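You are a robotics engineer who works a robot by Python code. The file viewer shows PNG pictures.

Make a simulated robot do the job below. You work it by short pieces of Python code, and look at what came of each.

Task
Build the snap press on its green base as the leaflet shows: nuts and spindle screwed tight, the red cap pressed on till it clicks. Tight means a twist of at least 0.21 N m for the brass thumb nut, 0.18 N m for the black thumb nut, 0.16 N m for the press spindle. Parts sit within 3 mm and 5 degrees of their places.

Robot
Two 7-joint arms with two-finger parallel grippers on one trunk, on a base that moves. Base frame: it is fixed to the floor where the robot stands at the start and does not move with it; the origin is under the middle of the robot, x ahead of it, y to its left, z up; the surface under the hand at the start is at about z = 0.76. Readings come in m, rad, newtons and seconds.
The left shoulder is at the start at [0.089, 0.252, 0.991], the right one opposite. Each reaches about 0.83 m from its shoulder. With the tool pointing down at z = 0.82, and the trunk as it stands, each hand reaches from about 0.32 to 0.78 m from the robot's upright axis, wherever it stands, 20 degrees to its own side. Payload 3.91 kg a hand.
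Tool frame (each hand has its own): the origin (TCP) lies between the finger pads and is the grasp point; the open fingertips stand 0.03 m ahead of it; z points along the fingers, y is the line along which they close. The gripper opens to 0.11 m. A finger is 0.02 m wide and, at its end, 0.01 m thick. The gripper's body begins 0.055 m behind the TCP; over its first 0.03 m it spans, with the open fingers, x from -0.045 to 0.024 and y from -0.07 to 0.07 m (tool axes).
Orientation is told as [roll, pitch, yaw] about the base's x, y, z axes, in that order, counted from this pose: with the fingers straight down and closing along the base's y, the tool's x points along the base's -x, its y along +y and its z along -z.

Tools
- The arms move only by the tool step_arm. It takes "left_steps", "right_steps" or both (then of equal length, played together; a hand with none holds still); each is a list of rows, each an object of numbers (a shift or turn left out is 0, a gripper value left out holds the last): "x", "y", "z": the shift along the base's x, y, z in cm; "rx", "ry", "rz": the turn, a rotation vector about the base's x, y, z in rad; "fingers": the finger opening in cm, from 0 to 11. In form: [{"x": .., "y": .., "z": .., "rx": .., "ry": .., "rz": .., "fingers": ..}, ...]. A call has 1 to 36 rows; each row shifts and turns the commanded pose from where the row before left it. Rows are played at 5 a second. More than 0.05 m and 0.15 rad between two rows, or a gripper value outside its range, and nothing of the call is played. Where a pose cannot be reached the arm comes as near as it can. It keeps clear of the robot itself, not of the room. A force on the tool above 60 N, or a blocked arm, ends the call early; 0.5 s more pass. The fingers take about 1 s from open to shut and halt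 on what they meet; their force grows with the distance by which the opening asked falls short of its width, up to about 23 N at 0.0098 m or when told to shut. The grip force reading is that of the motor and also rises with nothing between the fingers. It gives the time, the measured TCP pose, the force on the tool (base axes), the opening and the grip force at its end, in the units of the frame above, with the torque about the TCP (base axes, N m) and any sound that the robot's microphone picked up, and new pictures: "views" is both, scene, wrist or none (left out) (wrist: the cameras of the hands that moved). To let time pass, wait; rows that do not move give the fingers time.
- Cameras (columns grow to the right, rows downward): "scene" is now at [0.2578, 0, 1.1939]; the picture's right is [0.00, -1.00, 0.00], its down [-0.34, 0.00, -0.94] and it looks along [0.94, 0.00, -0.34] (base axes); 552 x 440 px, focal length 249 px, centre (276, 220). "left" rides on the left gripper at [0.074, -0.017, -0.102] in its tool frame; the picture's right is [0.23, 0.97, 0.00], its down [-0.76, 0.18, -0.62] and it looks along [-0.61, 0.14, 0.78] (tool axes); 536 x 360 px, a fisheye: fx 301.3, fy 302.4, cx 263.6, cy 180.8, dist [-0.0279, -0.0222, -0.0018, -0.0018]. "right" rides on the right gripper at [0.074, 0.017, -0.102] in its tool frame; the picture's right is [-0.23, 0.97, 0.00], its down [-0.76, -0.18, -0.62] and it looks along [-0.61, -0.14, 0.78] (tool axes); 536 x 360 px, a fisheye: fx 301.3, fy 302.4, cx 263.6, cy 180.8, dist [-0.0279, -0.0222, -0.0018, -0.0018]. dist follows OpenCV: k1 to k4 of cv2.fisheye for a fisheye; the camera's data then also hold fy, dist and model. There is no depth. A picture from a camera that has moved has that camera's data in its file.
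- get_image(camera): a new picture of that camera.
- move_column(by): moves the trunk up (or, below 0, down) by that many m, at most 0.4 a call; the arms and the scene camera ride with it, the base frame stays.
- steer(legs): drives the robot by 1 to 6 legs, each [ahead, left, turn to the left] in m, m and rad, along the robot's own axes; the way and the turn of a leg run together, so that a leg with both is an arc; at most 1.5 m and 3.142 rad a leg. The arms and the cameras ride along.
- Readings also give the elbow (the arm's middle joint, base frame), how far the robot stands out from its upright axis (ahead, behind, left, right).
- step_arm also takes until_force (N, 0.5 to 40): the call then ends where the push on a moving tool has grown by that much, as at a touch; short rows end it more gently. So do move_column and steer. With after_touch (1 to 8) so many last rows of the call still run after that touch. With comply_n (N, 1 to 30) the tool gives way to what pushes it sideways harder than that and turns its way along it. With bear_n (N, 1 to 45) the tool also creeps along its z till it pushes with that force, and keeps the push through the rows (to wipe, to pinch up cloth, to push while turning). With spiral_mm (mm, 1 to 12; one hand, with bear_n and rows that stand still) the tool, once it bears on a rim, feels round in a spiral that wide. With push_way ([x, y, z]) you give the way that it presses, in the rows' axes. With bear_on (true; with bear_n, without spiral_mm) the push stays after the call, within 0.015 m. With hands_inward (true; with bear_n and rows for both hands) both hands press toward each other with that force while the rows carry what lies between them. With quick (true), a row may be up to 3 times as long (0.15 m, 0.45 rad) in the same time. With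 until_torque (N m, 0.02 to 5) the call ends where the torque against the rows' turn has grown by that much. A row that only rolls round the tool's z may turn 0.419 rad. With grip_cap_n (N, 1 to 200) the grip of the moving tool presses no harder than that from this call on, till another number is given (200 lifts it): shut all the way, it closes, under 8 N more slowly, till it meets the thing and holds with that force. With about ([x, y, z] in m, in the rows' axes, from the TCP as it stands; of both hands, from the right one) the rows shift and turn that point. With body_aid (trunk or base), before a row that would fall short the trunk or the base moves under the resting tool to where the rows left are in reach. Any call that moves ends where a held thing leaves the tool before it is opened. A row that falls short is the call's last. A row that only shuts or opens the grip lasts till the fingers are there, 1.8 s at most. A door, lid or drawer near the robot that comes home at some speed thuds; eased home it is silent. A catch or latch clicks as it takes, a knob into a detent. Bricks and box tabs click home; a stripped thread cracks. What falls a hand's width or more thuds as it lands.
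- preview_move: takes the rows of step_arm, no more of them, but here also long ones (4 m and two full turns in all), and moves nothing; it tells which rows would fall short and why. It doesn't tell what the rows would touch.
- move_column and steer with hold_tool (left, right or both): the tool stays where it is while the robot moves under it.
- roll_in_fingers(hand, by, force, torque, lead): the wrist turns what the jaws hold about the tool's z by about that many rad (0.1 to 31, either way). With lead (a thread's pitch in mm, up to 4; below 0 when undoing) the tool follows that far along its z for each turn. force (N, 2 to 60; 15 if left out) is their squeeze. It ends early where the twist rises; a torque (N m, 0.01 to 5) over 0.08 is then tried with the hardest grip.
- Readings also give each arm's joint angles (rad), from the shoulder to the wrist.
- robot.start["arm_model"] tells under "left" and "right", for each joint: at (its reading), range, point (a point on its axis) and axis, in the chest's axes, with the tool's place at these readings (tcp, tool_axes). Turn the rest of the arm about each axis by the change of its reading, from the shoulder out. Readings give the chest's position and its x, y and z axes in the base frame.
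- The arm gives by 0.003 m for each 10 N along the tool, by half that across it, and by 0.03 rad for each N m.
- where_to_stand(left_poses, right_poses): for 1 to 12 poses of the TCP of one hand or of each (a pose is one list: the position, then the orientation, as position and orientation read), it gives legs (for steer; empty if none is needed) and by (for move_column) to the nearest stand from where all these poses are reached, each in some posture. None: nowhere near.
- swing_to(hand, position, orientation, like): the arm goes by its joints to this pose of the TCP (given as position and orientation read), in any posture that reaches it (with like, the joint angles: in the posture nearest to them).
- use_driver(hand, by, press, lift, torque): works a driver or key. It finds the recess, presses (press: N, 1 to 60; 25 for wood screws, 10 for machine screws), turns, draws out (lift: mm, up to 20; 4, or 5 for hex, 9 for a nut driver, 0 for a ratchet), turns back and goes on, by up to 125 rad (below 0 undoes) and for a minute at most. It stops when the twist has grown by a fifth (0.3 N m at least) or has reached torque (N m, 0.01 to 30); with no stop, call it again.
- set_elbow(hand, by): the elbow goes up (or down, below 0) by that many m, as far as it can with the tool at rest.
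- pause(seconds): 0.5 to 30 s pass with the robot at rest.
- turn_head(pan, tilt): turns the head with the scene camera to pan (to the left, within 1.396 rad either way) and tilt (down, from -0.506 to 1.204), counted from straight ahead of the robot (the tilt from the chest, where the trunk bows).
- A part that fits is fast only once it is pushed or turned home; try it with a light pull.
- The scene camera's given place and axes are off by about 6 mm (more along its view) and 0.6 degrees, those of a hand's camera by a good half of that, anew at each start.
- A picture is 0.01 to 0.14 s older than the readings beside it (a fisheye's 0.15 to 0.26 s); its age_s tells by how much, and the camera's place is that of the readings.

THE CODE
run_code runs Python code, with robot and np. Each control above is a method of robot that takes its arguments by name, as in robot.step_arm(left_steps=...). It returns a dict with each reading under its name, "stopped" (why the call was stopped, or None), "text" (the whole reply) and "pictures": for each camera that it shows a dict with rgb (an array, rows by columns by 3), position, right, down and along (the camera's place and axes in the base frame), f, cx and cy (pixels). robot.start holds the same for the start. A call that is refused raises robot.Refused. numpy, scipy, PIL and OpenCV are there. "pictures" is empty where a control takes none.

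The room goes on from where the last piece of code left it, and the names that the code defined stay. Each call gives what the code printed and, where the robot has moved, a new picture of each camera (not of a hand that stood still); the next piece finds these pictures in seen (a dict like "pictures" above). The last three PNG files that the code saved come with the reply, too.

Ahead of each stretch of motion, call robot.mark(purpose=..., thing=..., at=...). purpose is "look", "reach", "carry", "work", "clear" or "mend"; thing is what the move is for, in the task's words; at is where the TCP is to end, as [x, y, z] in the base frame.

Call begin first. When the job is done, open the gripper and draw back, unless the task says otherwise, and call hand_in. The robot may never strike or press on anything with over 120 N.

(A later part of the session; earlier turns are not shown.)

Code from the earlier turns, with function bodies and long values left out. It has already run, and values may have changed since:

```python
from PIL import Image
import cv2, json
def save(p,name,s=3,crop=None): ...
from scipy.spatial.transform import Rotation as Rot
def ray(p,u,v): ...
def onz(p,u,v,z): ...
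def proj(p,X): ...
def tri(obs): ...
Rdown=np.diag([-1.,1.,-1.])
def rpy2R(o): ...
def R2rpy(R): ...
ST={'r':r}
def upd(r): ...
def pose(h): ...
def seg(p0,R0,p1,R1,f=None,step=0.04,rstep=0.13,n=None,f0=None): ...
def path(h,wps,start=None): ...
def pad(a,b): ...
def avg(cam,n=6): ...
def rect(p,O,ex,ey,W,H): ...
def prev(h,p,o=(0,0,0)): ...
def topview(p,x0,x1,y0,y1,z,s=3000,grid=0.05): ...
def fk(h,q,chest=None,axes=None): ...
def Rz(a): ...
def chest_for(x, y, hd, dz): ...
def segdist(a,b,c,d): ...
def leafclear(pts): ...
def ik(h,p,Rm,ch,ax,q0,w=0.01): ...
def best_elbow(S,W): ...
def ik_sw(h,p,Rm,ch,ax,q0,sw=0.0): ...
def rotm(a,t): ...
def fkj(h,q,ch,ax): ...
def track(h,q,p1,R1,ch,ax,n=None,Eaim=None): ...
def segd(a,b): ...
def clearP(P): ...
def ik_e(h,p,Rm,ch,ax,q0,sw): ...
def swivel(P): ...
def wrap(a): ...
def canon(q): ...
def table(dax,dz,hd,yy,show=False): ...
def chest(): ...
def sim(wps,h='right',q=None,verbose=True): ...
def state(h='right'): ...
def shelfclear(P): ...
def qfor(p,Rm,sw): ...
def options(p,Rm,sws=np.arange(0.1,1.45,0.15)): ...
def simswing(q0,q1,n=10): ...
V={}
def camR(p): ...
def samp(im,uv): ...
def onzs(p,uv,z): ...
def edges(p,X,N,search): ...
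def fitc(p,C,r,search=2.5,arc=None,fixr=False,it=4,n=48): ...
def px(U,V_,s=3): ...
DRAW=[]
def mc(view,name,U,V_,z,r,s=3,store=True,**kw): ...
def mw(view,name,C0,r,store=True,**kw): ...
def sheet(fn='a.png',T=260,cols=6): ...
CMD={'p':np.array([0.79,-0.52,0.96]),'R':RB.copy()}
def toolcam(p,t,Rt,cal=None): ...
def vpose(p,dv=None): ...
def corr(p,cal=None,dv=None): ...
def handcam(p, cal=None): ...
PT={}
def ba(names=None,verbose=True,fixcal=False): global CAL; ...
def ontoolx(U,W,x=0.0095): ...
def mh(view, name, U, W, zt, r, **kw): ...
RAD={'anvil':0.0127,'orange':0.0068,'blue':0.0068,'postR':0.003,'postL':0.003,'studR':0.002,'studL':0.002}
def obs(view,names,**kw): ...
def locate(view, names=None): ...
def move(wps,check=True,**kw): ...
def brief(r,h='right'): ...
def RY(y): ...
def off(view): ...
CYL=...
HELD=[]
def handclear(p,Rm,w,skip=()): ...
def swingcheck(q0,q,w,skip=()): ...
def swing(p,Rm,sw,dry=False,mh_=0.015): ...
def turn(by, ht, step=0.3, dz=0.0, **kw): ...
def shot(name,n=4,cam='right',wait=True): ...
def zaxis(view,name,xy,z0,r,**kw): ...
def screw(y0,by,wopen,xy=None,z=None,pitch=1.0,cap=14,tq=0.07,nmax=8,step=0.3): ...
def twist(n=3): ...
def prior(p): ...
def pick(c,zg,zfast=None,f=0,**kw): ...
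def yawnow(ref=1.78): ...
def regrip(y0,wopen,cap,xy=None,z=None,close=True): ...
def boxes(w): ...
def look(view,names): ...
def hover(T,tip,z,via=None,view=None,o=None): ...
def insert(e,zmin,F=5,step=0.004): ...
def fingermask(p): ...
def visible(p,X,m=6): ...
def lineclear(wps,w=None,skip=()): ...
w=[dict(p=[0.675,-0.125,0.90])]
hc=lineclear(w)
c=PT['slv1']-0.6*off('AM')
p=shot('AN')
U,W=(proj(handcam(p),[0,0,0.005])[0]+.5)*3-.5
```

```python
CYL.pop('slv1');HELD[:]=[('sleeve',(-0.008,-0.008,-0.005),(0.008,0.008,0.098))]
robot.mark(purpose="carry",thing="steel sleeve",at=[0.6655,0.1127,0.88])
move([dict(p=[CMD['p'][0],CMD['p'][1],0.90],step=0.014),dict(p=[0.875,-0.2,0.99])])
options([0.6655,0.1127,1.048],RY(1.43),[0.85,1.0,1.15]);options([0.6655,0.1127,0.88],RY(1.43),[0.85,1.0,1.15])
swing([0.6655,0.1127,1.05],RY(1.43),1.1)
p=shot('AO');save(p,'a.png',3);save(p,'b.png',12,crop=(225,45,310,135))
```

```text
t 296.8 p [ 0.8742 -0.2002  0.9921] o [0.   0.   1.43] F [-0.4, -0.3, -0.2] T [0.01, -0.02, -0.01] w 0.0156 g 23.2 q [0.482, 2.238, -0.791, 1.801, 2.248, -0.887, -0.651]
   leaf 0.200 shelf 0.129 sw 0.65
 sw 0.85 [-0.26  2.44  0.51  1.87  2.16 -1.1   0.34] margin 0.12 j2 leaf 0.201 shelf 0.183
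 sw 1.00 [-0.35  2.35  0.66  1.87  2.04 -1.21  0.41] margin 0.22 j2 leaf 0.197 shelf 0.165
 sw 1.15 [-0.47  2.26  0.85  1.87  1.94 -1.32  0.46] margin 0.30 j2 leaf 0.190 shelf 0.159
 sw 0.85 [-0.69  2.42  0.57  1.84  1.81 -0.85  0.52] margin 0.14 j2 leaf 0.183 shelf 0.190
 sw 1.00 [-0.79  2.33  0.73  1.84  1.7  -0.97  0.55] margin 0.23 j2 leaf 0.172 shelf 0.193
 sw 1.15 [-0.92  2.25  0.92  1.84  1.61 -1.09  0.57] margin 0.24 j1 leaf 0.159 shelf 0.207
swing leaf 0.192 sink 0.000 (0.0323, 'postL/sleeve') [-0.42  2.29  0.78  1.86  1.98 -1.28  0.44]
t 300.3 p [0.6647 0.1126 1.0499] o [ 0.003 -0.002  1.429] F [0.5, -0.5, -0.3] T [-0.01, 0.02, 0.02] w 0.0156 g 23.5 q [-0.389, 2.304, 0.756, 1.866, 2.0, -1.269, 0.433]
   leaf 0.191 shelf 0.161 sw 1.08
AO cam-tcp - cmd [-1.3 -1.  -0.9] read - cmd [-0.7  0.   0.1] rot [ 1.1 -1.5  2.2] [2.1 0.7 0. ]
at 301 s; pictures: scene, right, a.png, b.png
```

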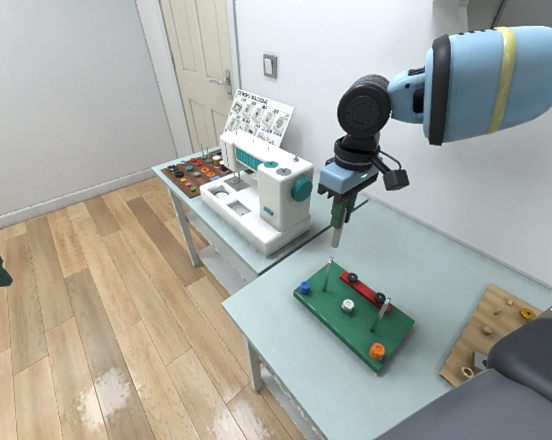

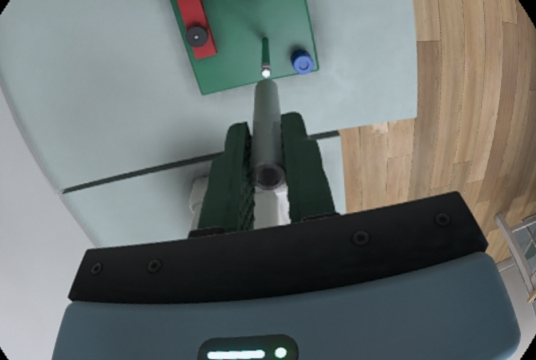

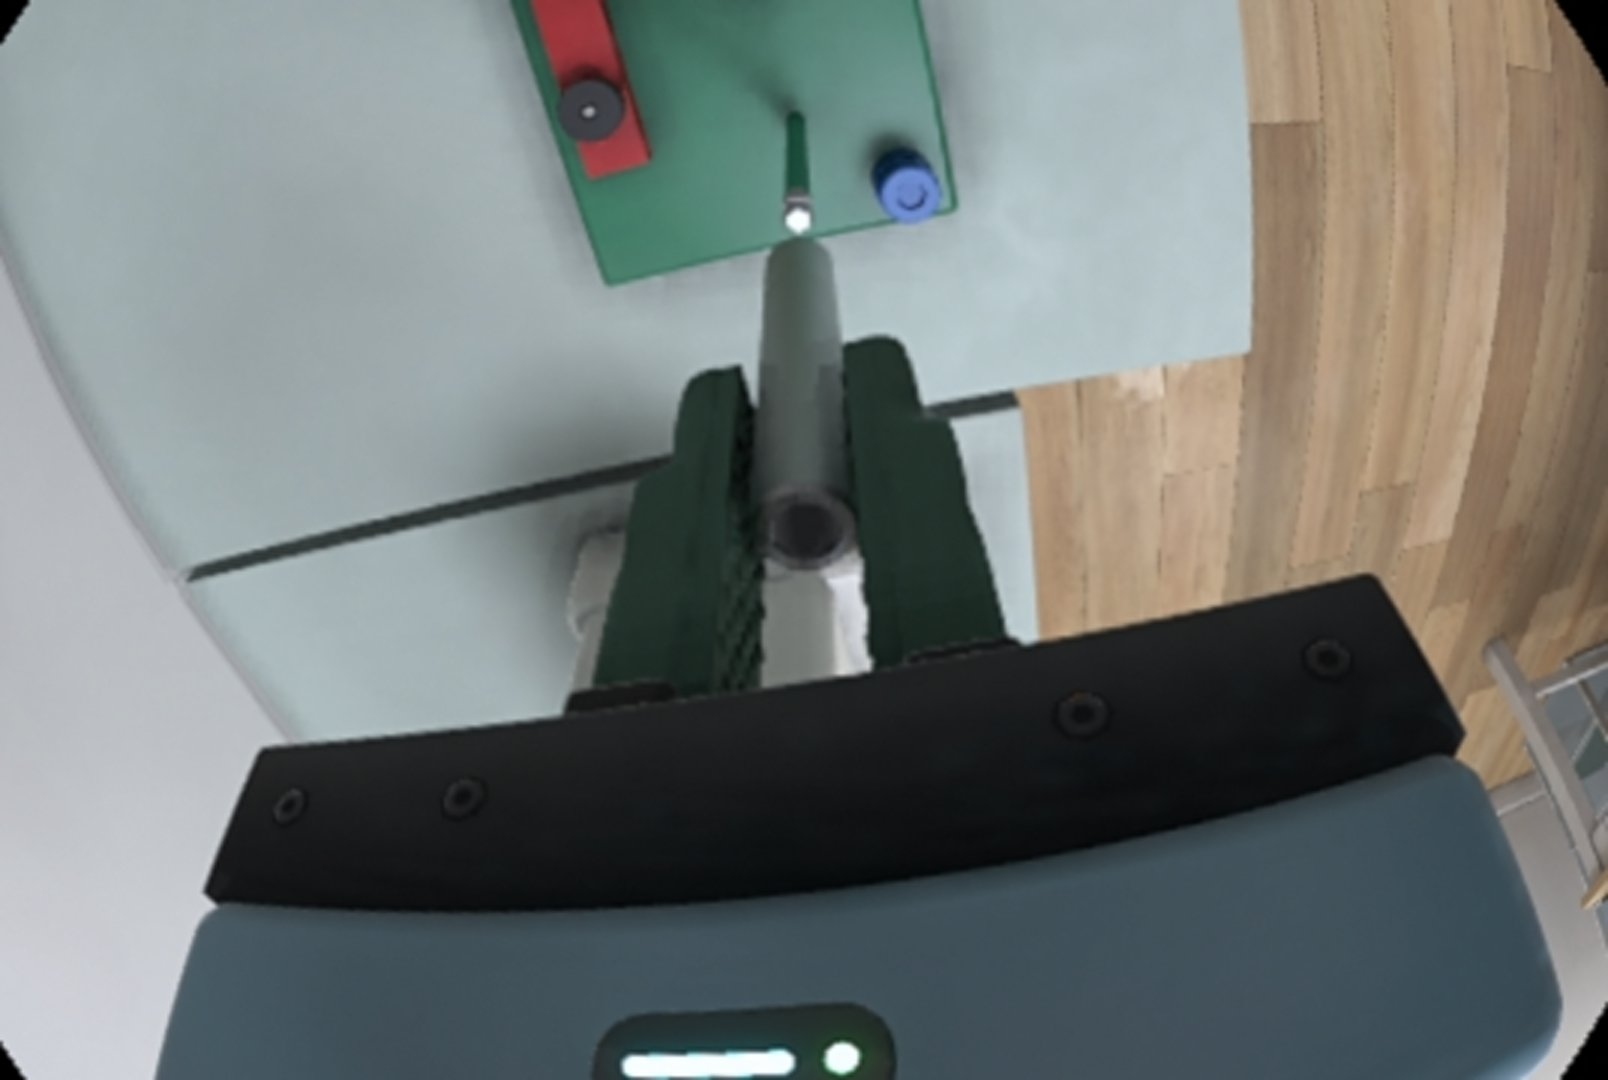

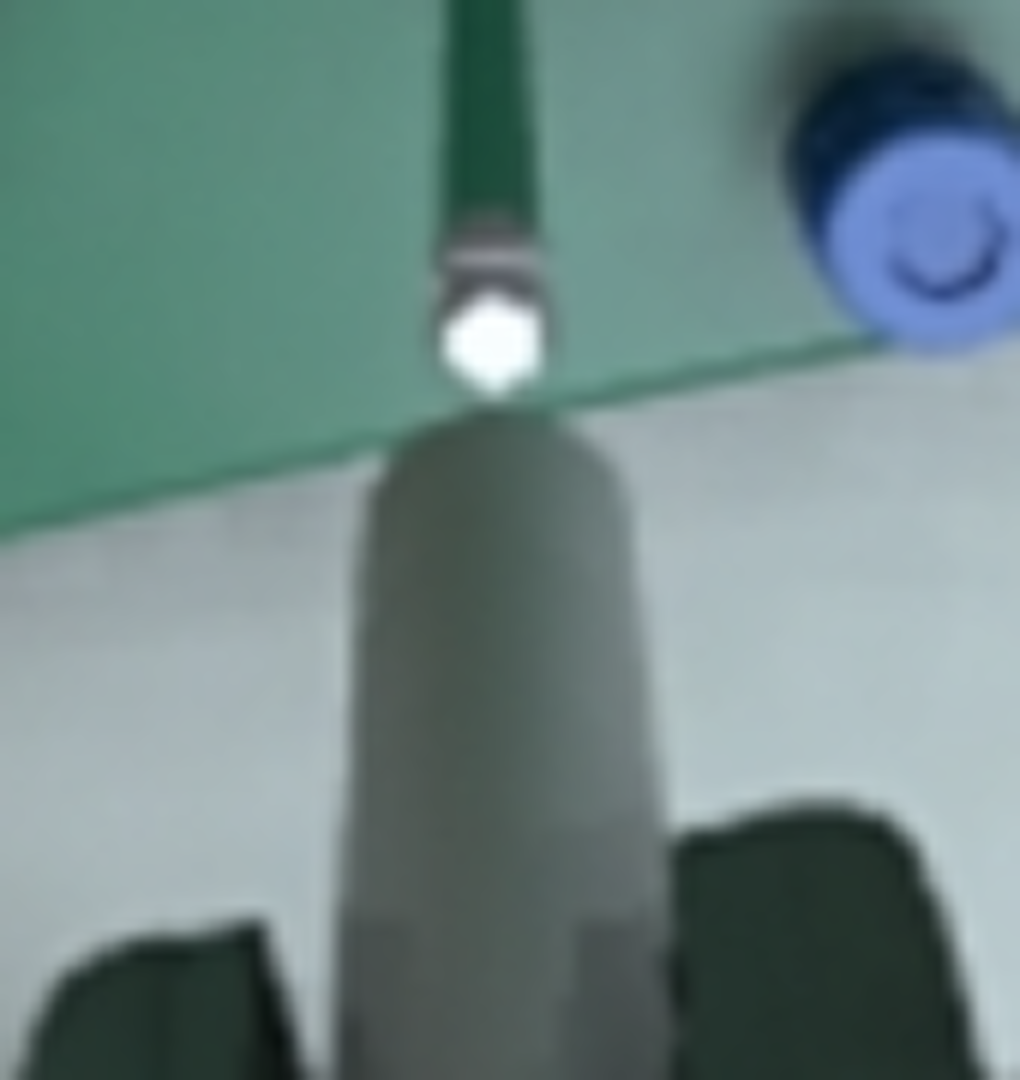

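```python
import inspect
DRAW.clear()
mw('AO','studL',PT['studL'],RAD['studL'],search=1.3)
mw('AO','postL',PT['postL'],RAD['postL'],search=1.3)
t,Rt=locate('AO')
p=V['AO']
print(proj(corr(p),PT['postL'])*3+1)
hc=handcam(p)
a=np.linspace(0,2*np.pi,13)
im=cv2.resize(p['rgb'][40:160,220:340],None,fx=8,fy=8,interpolation=cv2.INTER_CUBIC)
for zt in (0.097,):
    a=np.linspace(0,2*np.pi,60)
    X=np.stack([0.008*np.cos(a),0.0004+0.008*np.sin(a),0*a+zt],1)@Rdown.T
    for u,v in proj(hc,X): cv2.circle(im,(int((u-220+.5)*8),int((v-40+.5)*8)),1,(255,0,255),-1)
Image.fromarray(im).save('a.png')
sheet('b.png')
```

```text
AO  studL    [0.735  0.0732 0.8099] r 0.0019 e 0.06
AO  postL    [0.6655 0.1131 0.9178] r 0.0032 e 0.10
AO true [0.6651 0.1122 1.0496] true-cmd [-0.44 -0.54 -0.37] rot [1.4 0.1 0.9] res [ 0.3 -0.2 -0.2  0. ]
[[797.3337 220.4982]]
at 301 s; pictures: a.png, b.png
```

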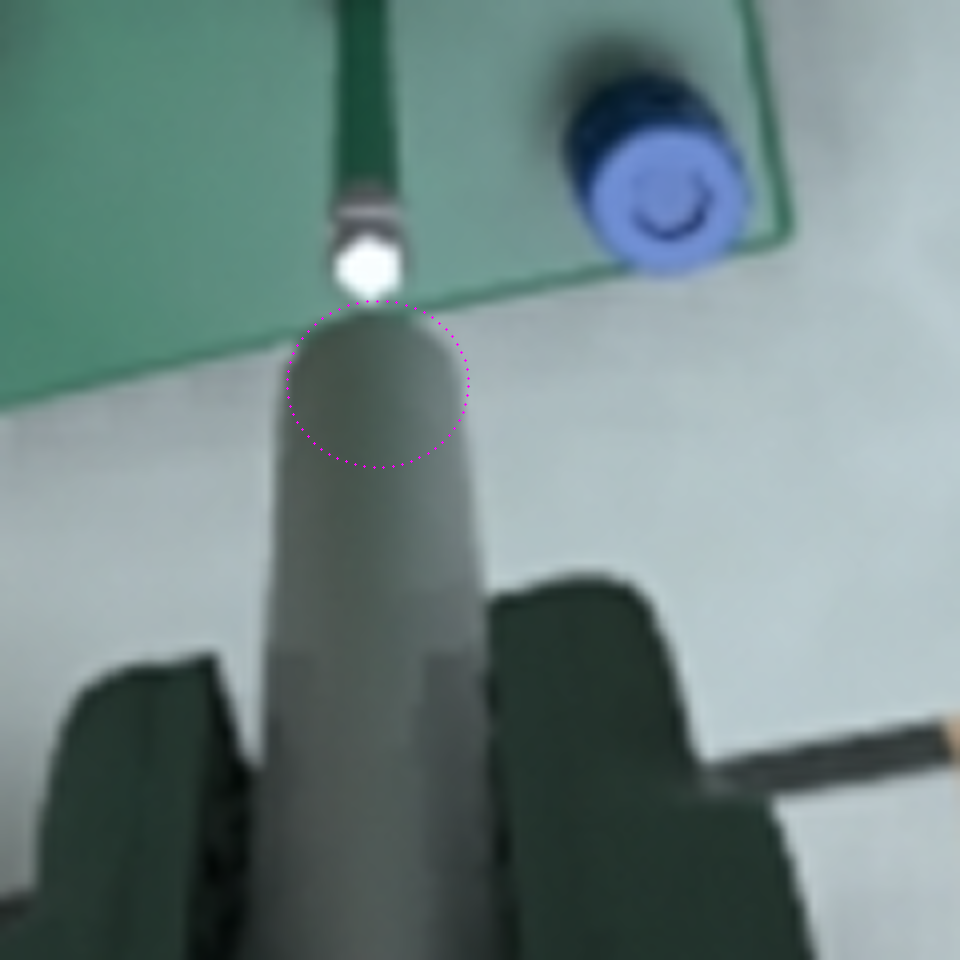

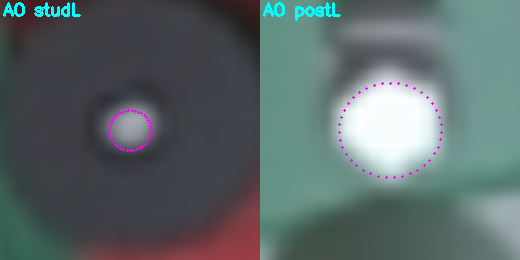

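```python
def mha(view,name,c0,zt,r,arc,**kw):
    p=handcam(V[view]);C0=Rdown@np.array([c0[0],c0[1],zt]);C,r,e,uv=fitc(p,C0,r,arc=arc,**kw)
    t,Rt=vpose(V[view]);Ct=Rdown@C;DRAW.append((view,name,t+Rt@Ct,r,uv));print(view,name,'tool',Ct,'r %.4f e %.2f'%(r,e));return Ct
Cb=mha('AO','slvbot',(0,0),0.097,0.0077,[(np.pi-1.35,np.pi+1.35)],fixr=True)
sheet('b.png')
tip=np.array([Cb[0]/2,Cb[1],0.097])
e=t+Rt@tip-PT['postL'];print(e)
assert np.hypot(e[0],e[1])<0.002
p0=CMD['p']-[e[0],e[1],0]
robot.mark(purpose='carry',thing='steel sleeve',at=[float(p0[0]),float(p0[1]),0.88])
r=move([dict(p=[p0[0],p0[1],1.025],step=0.012),dict(p=[p0[0],p0[1],1.0],step=0.005)],until_force=4)
```

```text
AO slvbot tool [-0.0003 -0.0003  0.097 ] r 0.0077 e 0.20
[-0.0002 -0.0003  0.0349]
t 303.2 p [0.6649 0.1129 0.9993] o [ 0.001 -0.002  1.43 ] F [-0.4, 0.0, -1.8] T [0.03, 0.02, -0.03] w 0.0156 g 23.0 q [-0.473, 2.313, 0.714, 1.885, 1.927, -1.161, 0.463]
   leaf 0.188 shelf 0.164 sw 1.04
at 303 s; pictures: scene, right, b.png
```

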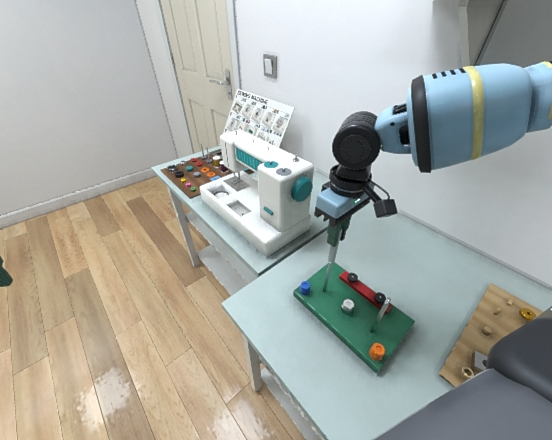

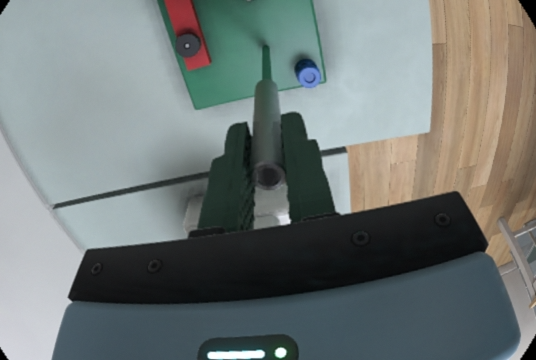

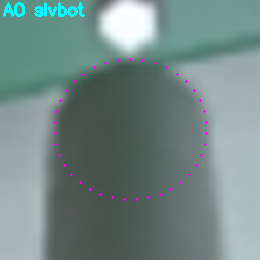

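```python
x,y=CMD['p'][:2]
r=move([dict(p=[x,y,0.895],step=0.02)],until_force=8)
if not r['stopped']:
    r=move([dict(p=[x,y,0.876],step=0.004)],until_force=4)
```

```text
t 307.8 p [0.6654 0.1128 0.8956] o [ 0.001 -0.002  1.429] F [-0.4, -1.0, -0.7] T [0.0, 0.02, 0.02] w 0.0156 g 23.2 q [-0.684, 2.365, 0.646, 1.854, 1.78, -0.941, 0.527]
   leaf 0.178 shelf 0.185 sw 0.94
t 309.6 p [0.6654 0.1127 0.8779] o [ 0.001 -0.002  1.43 ] F [-0.4, 0.3, 0.3] T [-0.01, 0.02, 0.0] w 0.0156 g 23.3 q [-0.721, 2.379, 0.637, 1.84, 1.759, -0.908, 0.538] stopped in row 5 (right hand): the force on the tool changed by as much as was asked; the commanded pose now lies on the row's line, as far along as the tool got
   leaf 0.175 shelf 0.191 sw 0.92
at 310 s; pictures: scene, right
```

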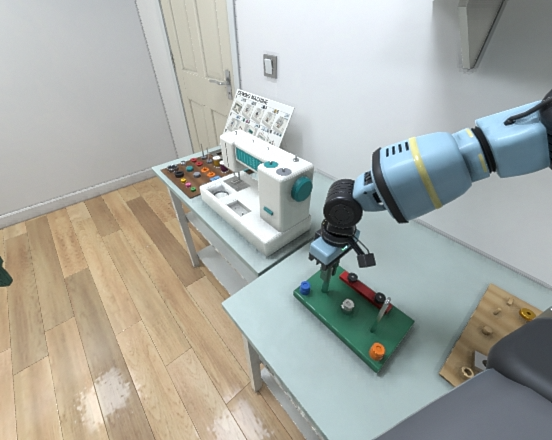

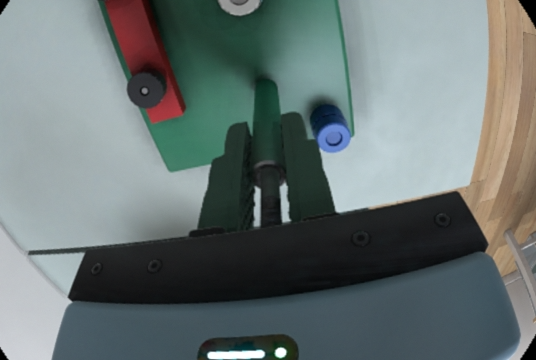

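```python
x,y=CMD['p'][:2]
robot.mark(purpose='clear',thing='steel sleeve',at=[float(x),float(y),0.975])
HELD.clear()
r=move([dict(f=2.8),dict(p=[x,y,0.975],step=0.03)])
CYL['postL']=(0.6655,0.1127,0.004,0.918);CYL['postR']=(0.6461,-0.0258,0.004,0.918);CYL['slvL']=(0.6655,0.1127,0.008,0.883)
c=PT['slv2'];print(c)
for yw in (1.0,1.43):
    print(yw);options([c[0],c[1],0.93],RY(yw),[0.4,0.5,0.6,0.7,0.8])
    options([c[0],c[1],0.86],RY(yw),[0.5,0.6,0.7])
    swing([c[0],c[1],0.93],RY(yw),0.6,dry=True)
```

```text
t 311.3 p [0.6667 0.1128 0.9771] o [ 0.001 -0.002  1.43 ] F [-0.5, 0.9, 0.1] T [0.0, 0.02, 0.0] w 0.0276 g 0.0 q [-0.508, 2.325, 0.682, 1.887, 1.899, -1.101, 0.473]
   leaf 0.186 shelf 0.167 sw 1.01
[ 0.8887 -0.2973  0.8654]
1.0
 sw 0.40 [ 0.44  2.21 -1.1   1.73  2.47 -0.67 -0.6 ] margin 0.35 j2 leaf 0.195 shelf 0.139
 sw 0.50 [ 0.55  2.18 -1.12  1.73  2.33 -0.72 -0.51] margin 0.38 j2 leaf 0.194 shelf 0.144
 sw 0.60 [ 0.67  2.15 -1.15  1.73  2.22 -0.78 -0.44] margin 0.41 j2 leaf 0.192 shelf 0.150
 sw 0.70 [ 0.8   2.12 -1.19  1.73  2.11 -0.85 -0.38] margin 0.44 j2 leaf 0.190 shelf 0.157
 sw 0.80 [ 0.93  2.1  -1.24  1.73  2.02 -0.92 -0.33] margin 0.47 j2 leaf 0.187 shelf 0.166
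 sw 0.50 [ 0.51  2.02 -1.14  1.67  2.22 -0.62 -0.44] margin 0.55 j2 leaf 0.182 shelf 0.158
 sw 0.60 [ 0.66  1.99 -1.21  1.67  2.1  -0.69 -0.37] margin 0.57 j2 leaf 0.180 shelf 0.166
 sw 0.70 [ 0.83  1.97 -1.29  1.67  2.   -0.75 -0.31] margin 0.60 j2 leaf 0.176 shelf 0.176
swing leaf 0.186 sink 0.000 (0.0279, 'postL/finger') [ 0.67  2.15 -1.15  1.73  2.22 -0.78 -0.44]
1.43
 sw 0.40 [ 0.44  2.21 -1.1   1.73  2.47 -0.67 -1.03] margin 0.35 j2 leaf 0.195 shelf 0.139
 sw 0.50 [ 0.55  2.18 -1.12  1.73  2.33 -0.72 -0.94] margin 0.38 j2 leaf 0.194 shelf 0.144
 sw 0.60 [ 0.67  2.15 -1.15  1.73  2.22 -0.78 -0.87] margin 0.41 j2 leaf 0.192 shelf 0.150
 sw 0.70 [ 0.8   2.12 -1.19  1.73  2.11 -0.85 -0.81] margin 0.44 j2 leaf 0.190 shelf 0.157
 sw 0.80 [ 0.93  2.1  -1.24  1.73  2.02 -0.92 -0.76] margin 0.47 j2 leaf 0.187 shelf 0.166
 sw 0.50 [ 0.51  2.02 -1.14  1.67  2.22 -0.62 -0.87] margin 0.55 j2 leaf 0.182 shelf 0.158
 sw 0.60 [ 0.66  1.99 -1.21  1.67  2.1  -0.69 -0.8 ] margin 0.57 j2 leaf 0.180 shelf 0.166
 sw 0.70 [ 0.83  1.97 -1.29  1.67  2.   -0.75 -0.74] margin 0.60 j2 leaf 0.176 shelf 0.176
swing leaf 0.186 sink 0.000 (0.0279, 'postL/finger') [ 0.67  2.15 -1.15  1.73  2.22 -0.78 -0.87]
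at 311 s; pictures: scene, right
```

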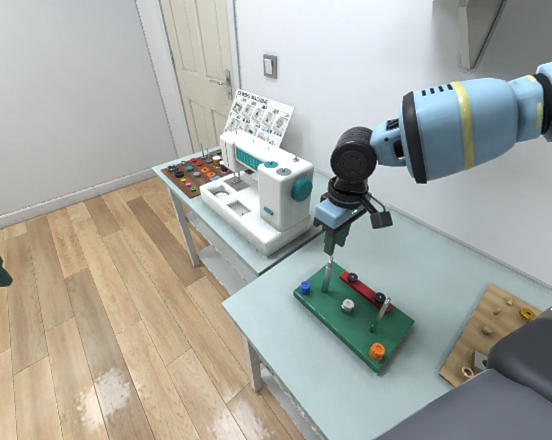

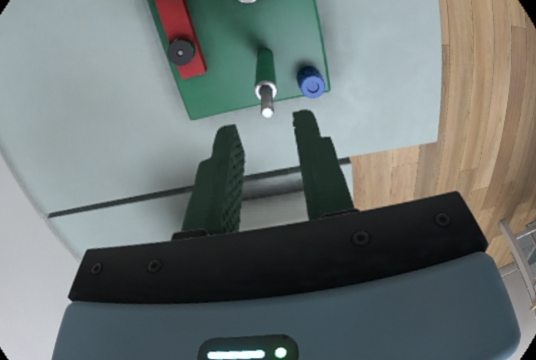

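```python
c=PT['slv2']
robot.mark(purpose='reach',thing='steel sleeve',at=[float(c[0]),float(c[1]),0.8605])
r=swing([c[0],c[1],0.93],RY(1.43),0.65)
DRAW.clear()
t,Rt=look('AP',['slv2','g3','g2','g1','ram3','ram2','brass1'])
save(V['AP'],'a.png',3);sheet('b.png')
```

```text
swing leaf 0.186 sink 0.000 (0.0285, 'postL/finger') [ 0.73  2.14 -1.17  1.73  2.17 -0.81 -0.84]
t 315.3 p [ 0.8884 -0.2966  0.93  ] o [0.    0.003 1.429] F [-0.4, -0.5, -0.4] T [0.01, 0.0, -0.02] w 0.0276 g 0.1 q [0.75, 2.133, -1.175, 1.73, 2.145, -0.826, -0.82]
   leaf 0.190 shelf 0.155 sw 0.66
AP cam-tcp - cmd [-0.4 -1.4  0.1] read - cmd [-0.1  0.9  0.2] rot [-5.3 -2.7  0.2] [-3.   0.4 -1. ]
AP  slv2     [ 0.889  -0.2983  0.8654] r 0.0048 e 0.06
AP  g3       [ 0.897  -0.3585  0.7821] r 0.0044 e 0.06
AP  ram3     [ 0.7393 -0.2385  0.78  ] r 0.0085 e 0.06
AP  ram2     [ 0.7482 -0.3075  0.7793] r 0.0063 e 0.06
AP  brass1   [ 0.9386 -0.2967  0.7793] r 0.0042 e 0.06
AP true [ 0.8884 -0.2968  0.9304] true-cmd [-0.26  0.44  0.38] rot [-4.5 -1.7  0.2] res [-0.1 -0.1 -0.4 -0.4  0.1  0.2  0.5  0.3 -0.2 -0. ]
at 316 s; pictures: scene, right, a.png, b.png
```

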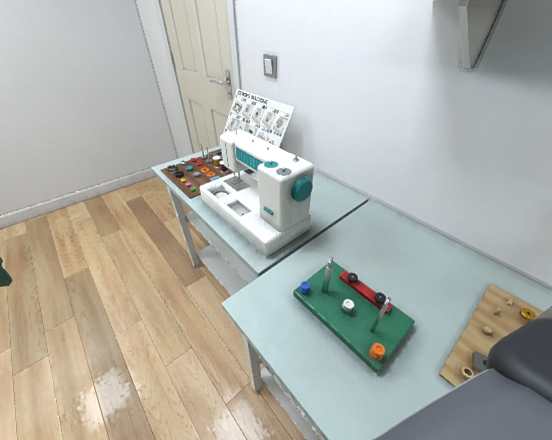

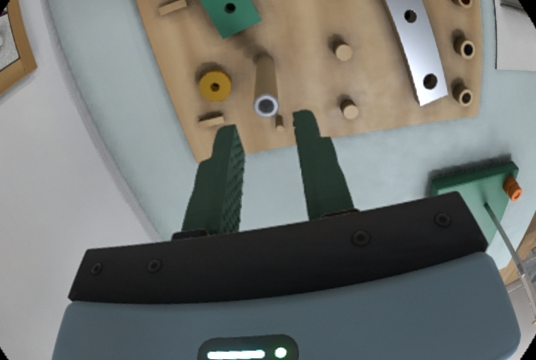

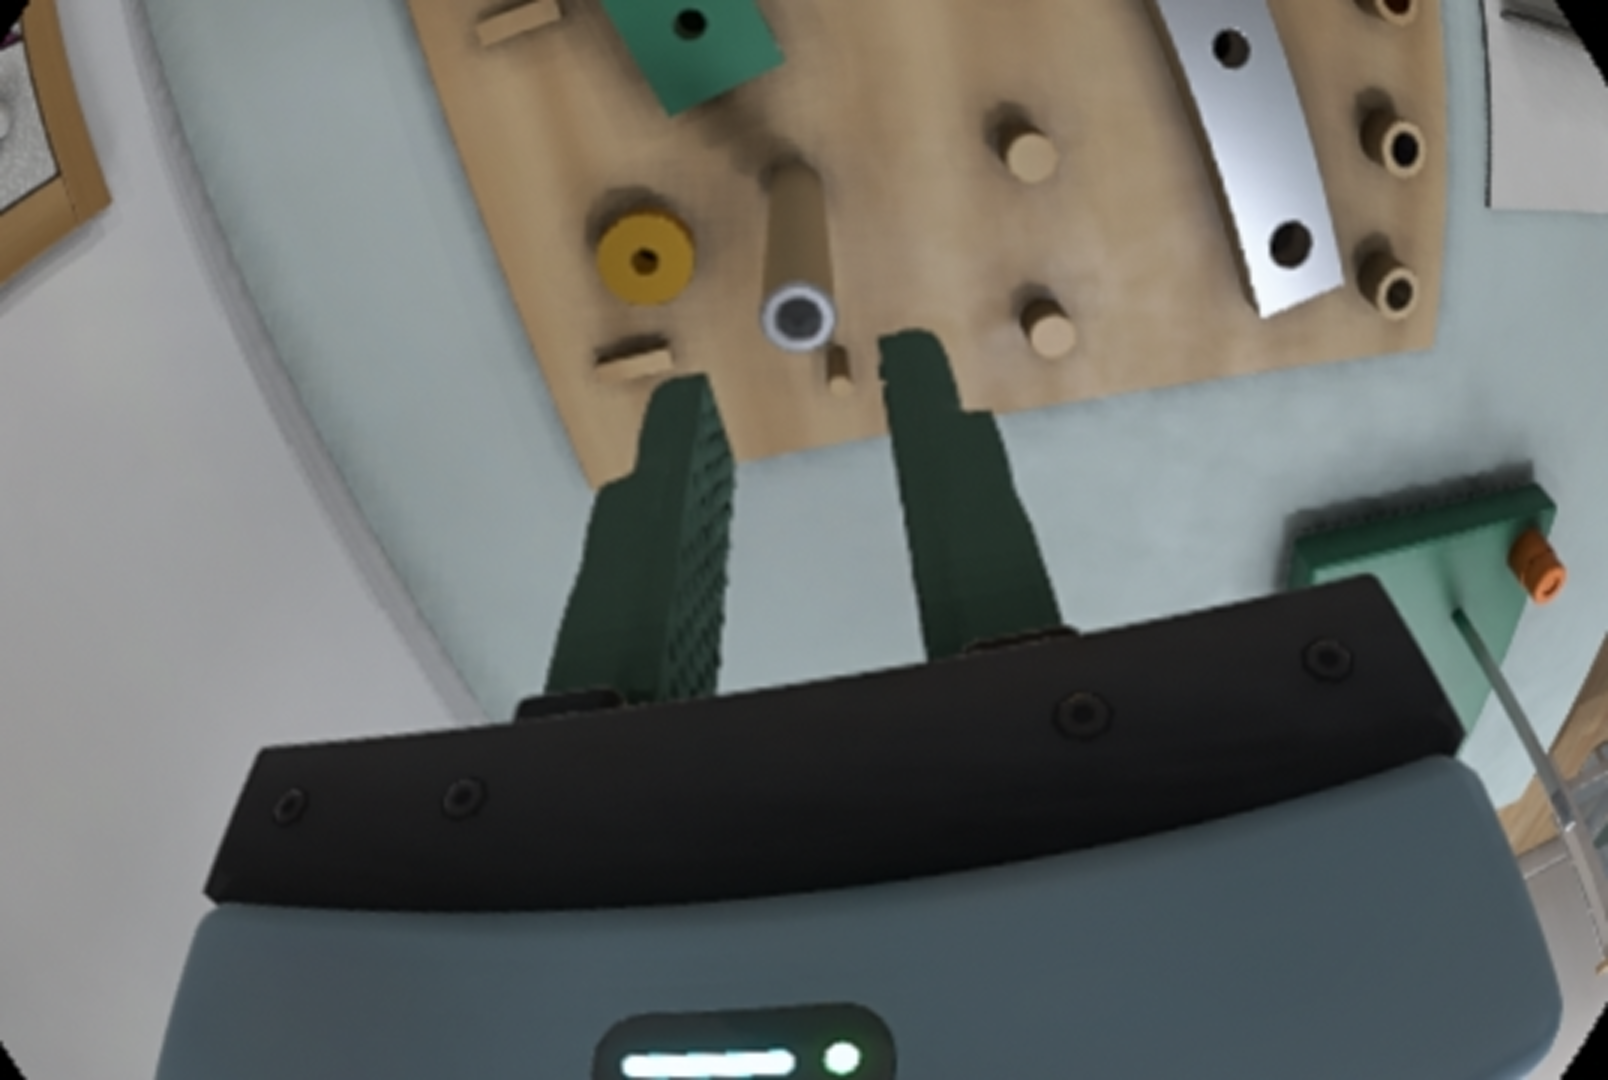

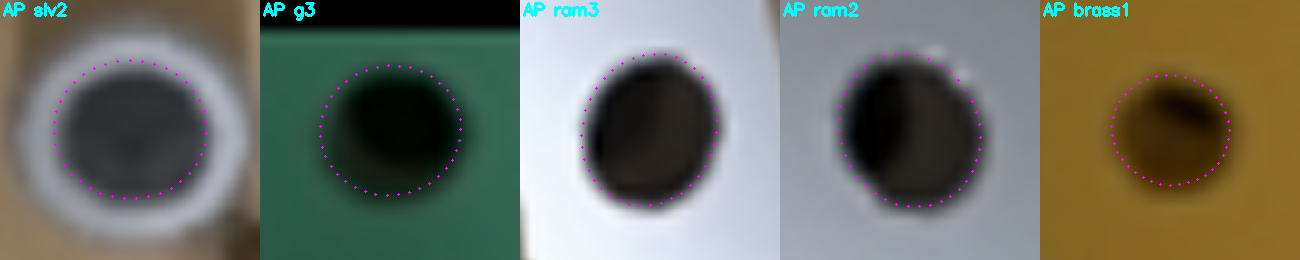

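```python
c=PT['slv2']-off('AP')
r=pick(c,0.8605,zfast=0.885)
CYL.pop('slv2')
p=shot('AQ');DRAW.clear()
Ct=mha('AQ','slvtop',(0,0),-0.005,0.0048,None)
sheet('b.png')
```

```text
t 316.7 p [ 0.8884 -0.2976  0.8855] o [-0.003  0.005  1.428] F [0.3, 0.3, -0.1] T [-0.02, 0.0, 0.0] w 0.0276 g 0.0 q [0.723, 2.044, -1.211, 1.702, 2.093, -0.742, -0.787]
   leaf 0.184 shelf 0.165 sw 0.64
t 318.2 p [ 0.8886 -0.2975  0.8608] o [-0.003  0.005  1.428] F [-0.1, 0.9, -0.3] T [-0.02, -0.02, 0.02] w 0.0276 g 0.2 q [0.705, 1.988, -1.225, 1.674, 2.066, -0.707, -0.771]
   leaf 0.179 shelf 0.169 sw 0.63
t 318.7 p [ 0.8888 -0.2973  0.8609] o [0.    0.    1.427] F [-0.2, 0.7, 0.0] T [-0.02, -0.05, 0.0] w 0.0155 g 23.0 q [0.71, 1.988, -1.229, 1.67, 2.073, -0.709, -0.78]
   leaf 0.179 shelf 0.169 sw 0.63
AQ cam-tcp - cmd [-2.  -0.5 -1. ] read - cmd [-0.2  0.3  0.4] rot [-1.7 -1.4 -0.1] [ 0.  0. -3.]
AQ slvtop tool [ 0.0004  0.0003 -0.005 ] r 0.0049 e 0.11
at 319 s; pictures: scene, right, b.png
```

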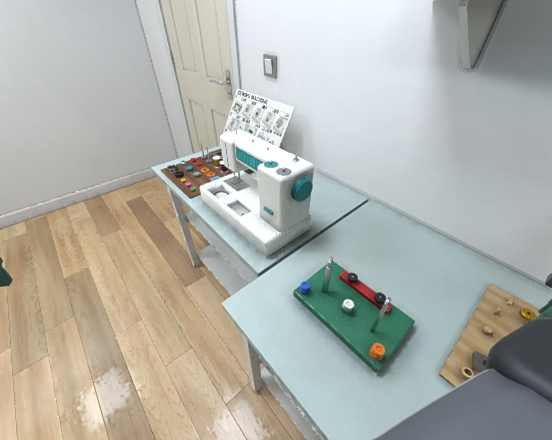

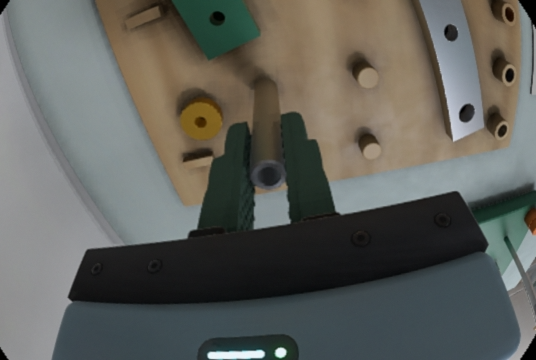

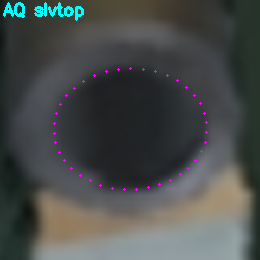

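```python
x,y=CMD['p'][:2];T=PT['postR']
robot.mark(purpose='carry',thing='steel sleeve',at=[float(T[0]),float(T[1]),0.878])
r=move([dict(p=[x,y,0.875],step=0.008),dict(p=[x,y,0.97],step=0.03)])
HELD.append(('sleeve',(-0.008,-0.008,-0.005),(0.008,0.008,0.098)))
r=swing([T[0],T[1],1.05],RY(1.43),1.05)
p=shot('AR');DRAW.clear()
mw('AR','postR',PT['postR'],RAD['postR'],search=1.5)
obs('AR',['studR','studL'],search=1.3)
t,Rt=locate('AR')
Cb=mha('AR','slvbot',(0,0),0.097,0.0077,[(np.pi-1.35,np.pi+1.35)],fixr=True)
sheet('b.png');save(p,'a.png',3)
```

```text
t 320.9 p [ 0.8885 -0.2979  0.9695] o [0.001 0.002 1.43 ] F [0.2, -0.3, -1.1] T [0.0, 0.01, 0.02] w 0.0154 g 22.8 q [0.805, 2.197, -1.145, 1.737, 2.169, -0.922, -0.838]
   leaf 0.194 shelf 0.144 sw 0.72
swing leaf 0.194 sink 0.000 (0.0302, 'postR/sleeve') [ 0.23  2.15  0.19  2.32  1.99 -1.18  0.45]
t 324.0 p [ 0.6449 -0.027   1.0503] o [0.003 0.001 1.428] F [-0.5, -0.1, -0.6] T [0.0, -0.01, -0.01] w 0.0154 g 22.6 q [0.225, 2.15, 0.192, 2.316, 1.995, -1.178, 0.45]
   leaf 0.195 shelf 0.153 sw 1.05
AR cam-tcp - cmd [ 0.2  0.1 -1.1] read - cmd [-0.9 -1.1  0.2] rot [ 0.3 -1.8 -1. ] [ 1.4  2.8 -2. ]
AR  postR    [ 0.6466 -0.0261  0.9178] r 0.0031 e 0.07
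AR  studR    [ 0.7243 -0.0065  0.8099] r 0.0018 e 0.04
AR studL not visible
AR true [ 0.6455 -0.0258  1.0498] true-cmd [-0.55  0.02 -0.21] rot [ 0.9  1.  -1.5] res [ 0.1  0.1  0.1 -0.1]
AR slvbot tool [ 0.0002 -0.0003  0.097 ] r 0.0077 e 0.07
at 324 s; pictures: scene, right, b.png, a.png
```

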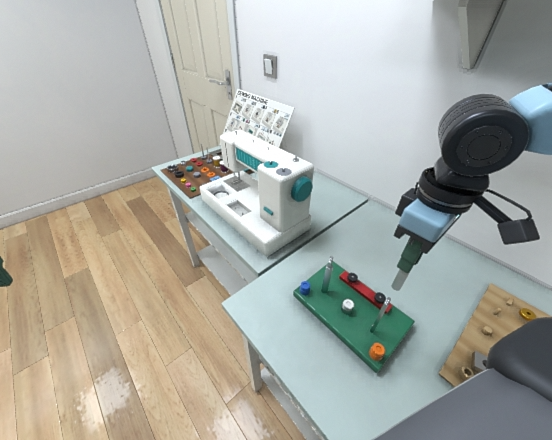

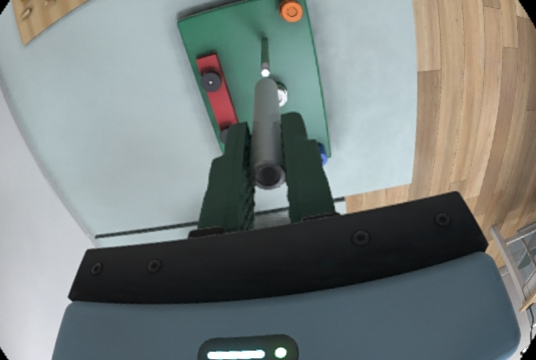

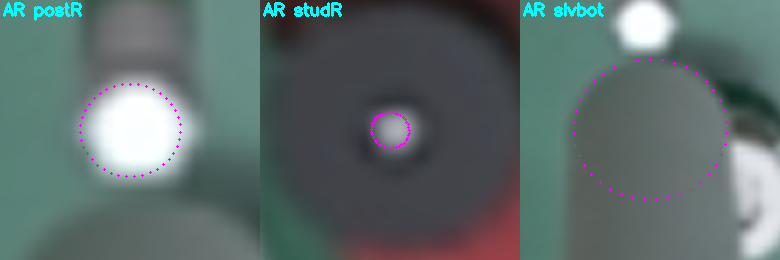

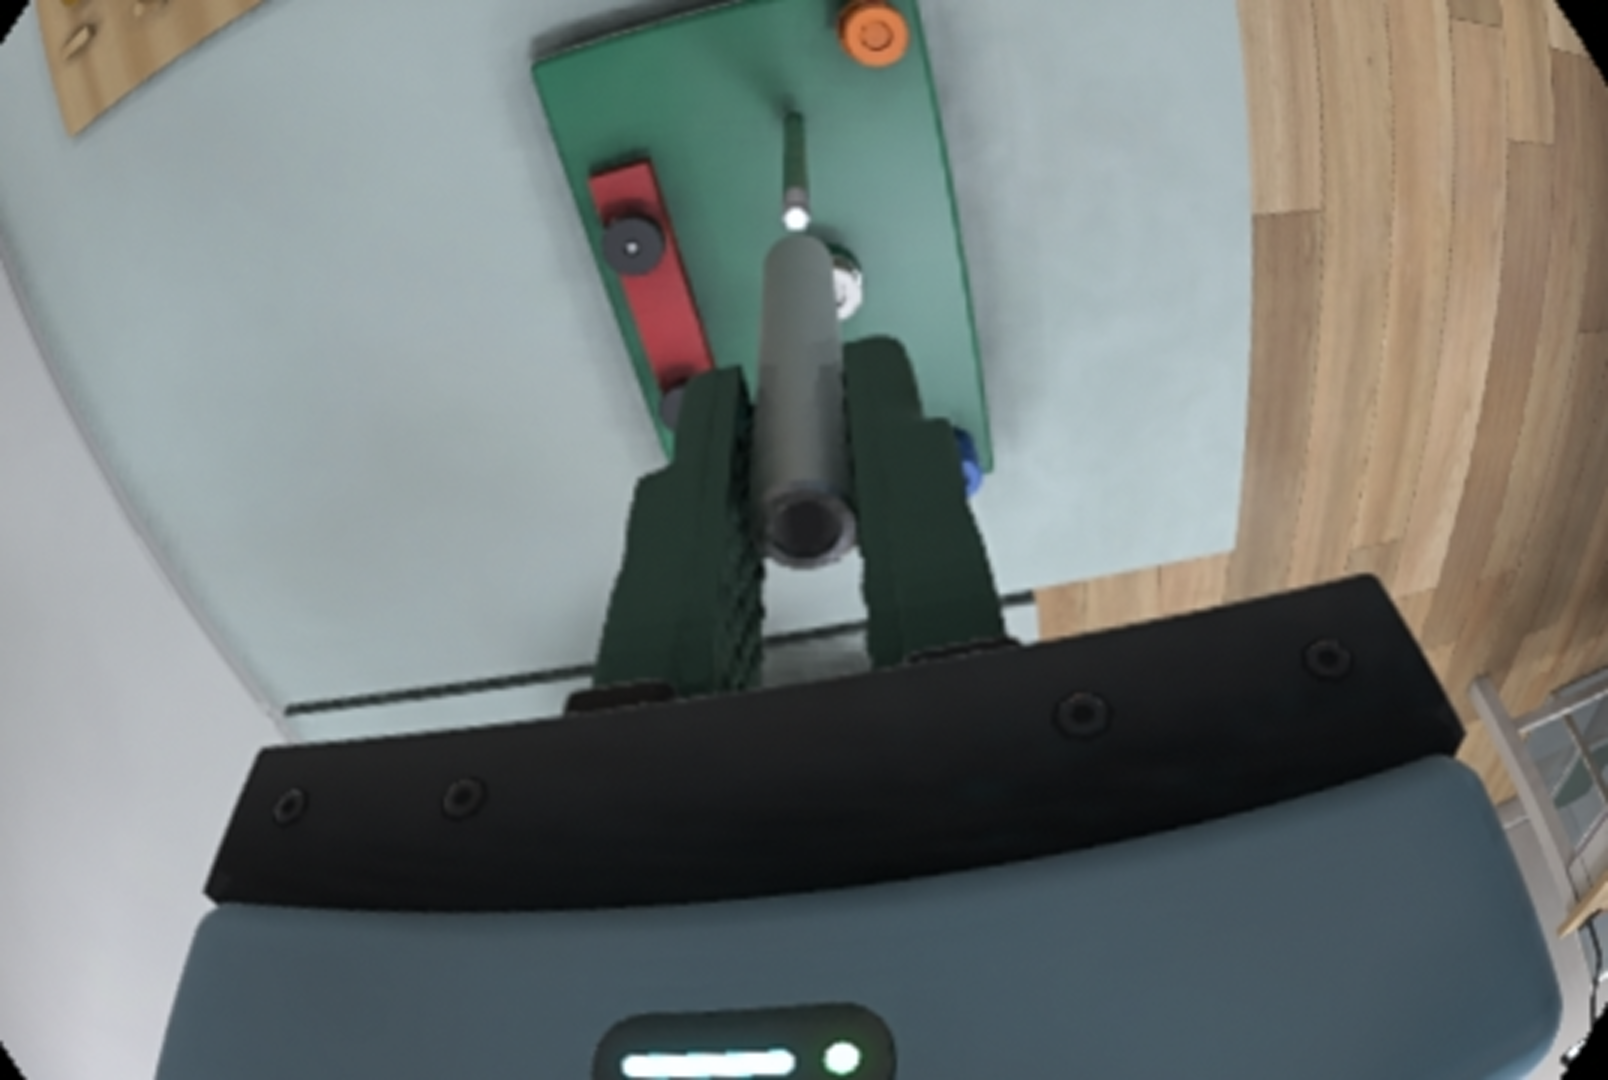

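```python
tip=np.array([Cb[0],Cb[1],0.097])
e=t+Rt@tip-PT['postR'];print(e)
assert np.hypot(e[0],e[1])<0.002
p0=CMD['p']-[e[0],e[1],0];x,y=p0[:2]
r=move([dict(p=[x,y,1.025],step=0.012),dict(p=[x,y,1.005],step=0.005),dict(p=[x,y,0.89],step=0.02),dict(p=[x,y,0.875],step=0.004)],until_force=4.5)
```

```text
[-0.0004 -0.0001  0.035 ]
t 332.6 p [ 0.6457 -0.0247  0.8794] o [0.    0.001 1.429] F [0.2, -0.1, 0.0] T [0.01, -0.02, 0.0] w 0.0154 g 23.1 q [-0.368, 2.187, 0.192, 2.288, 1.471, -0.787, 0.744] stopped in row 18 (right hand): the force on the tool changed by as much as was asked; the commanded pose now lies on the row's line, as far along as the tool got
   leaf 0.182 shelf 0.152 sw 0.83
at 333 s; pictures: scene, right
```

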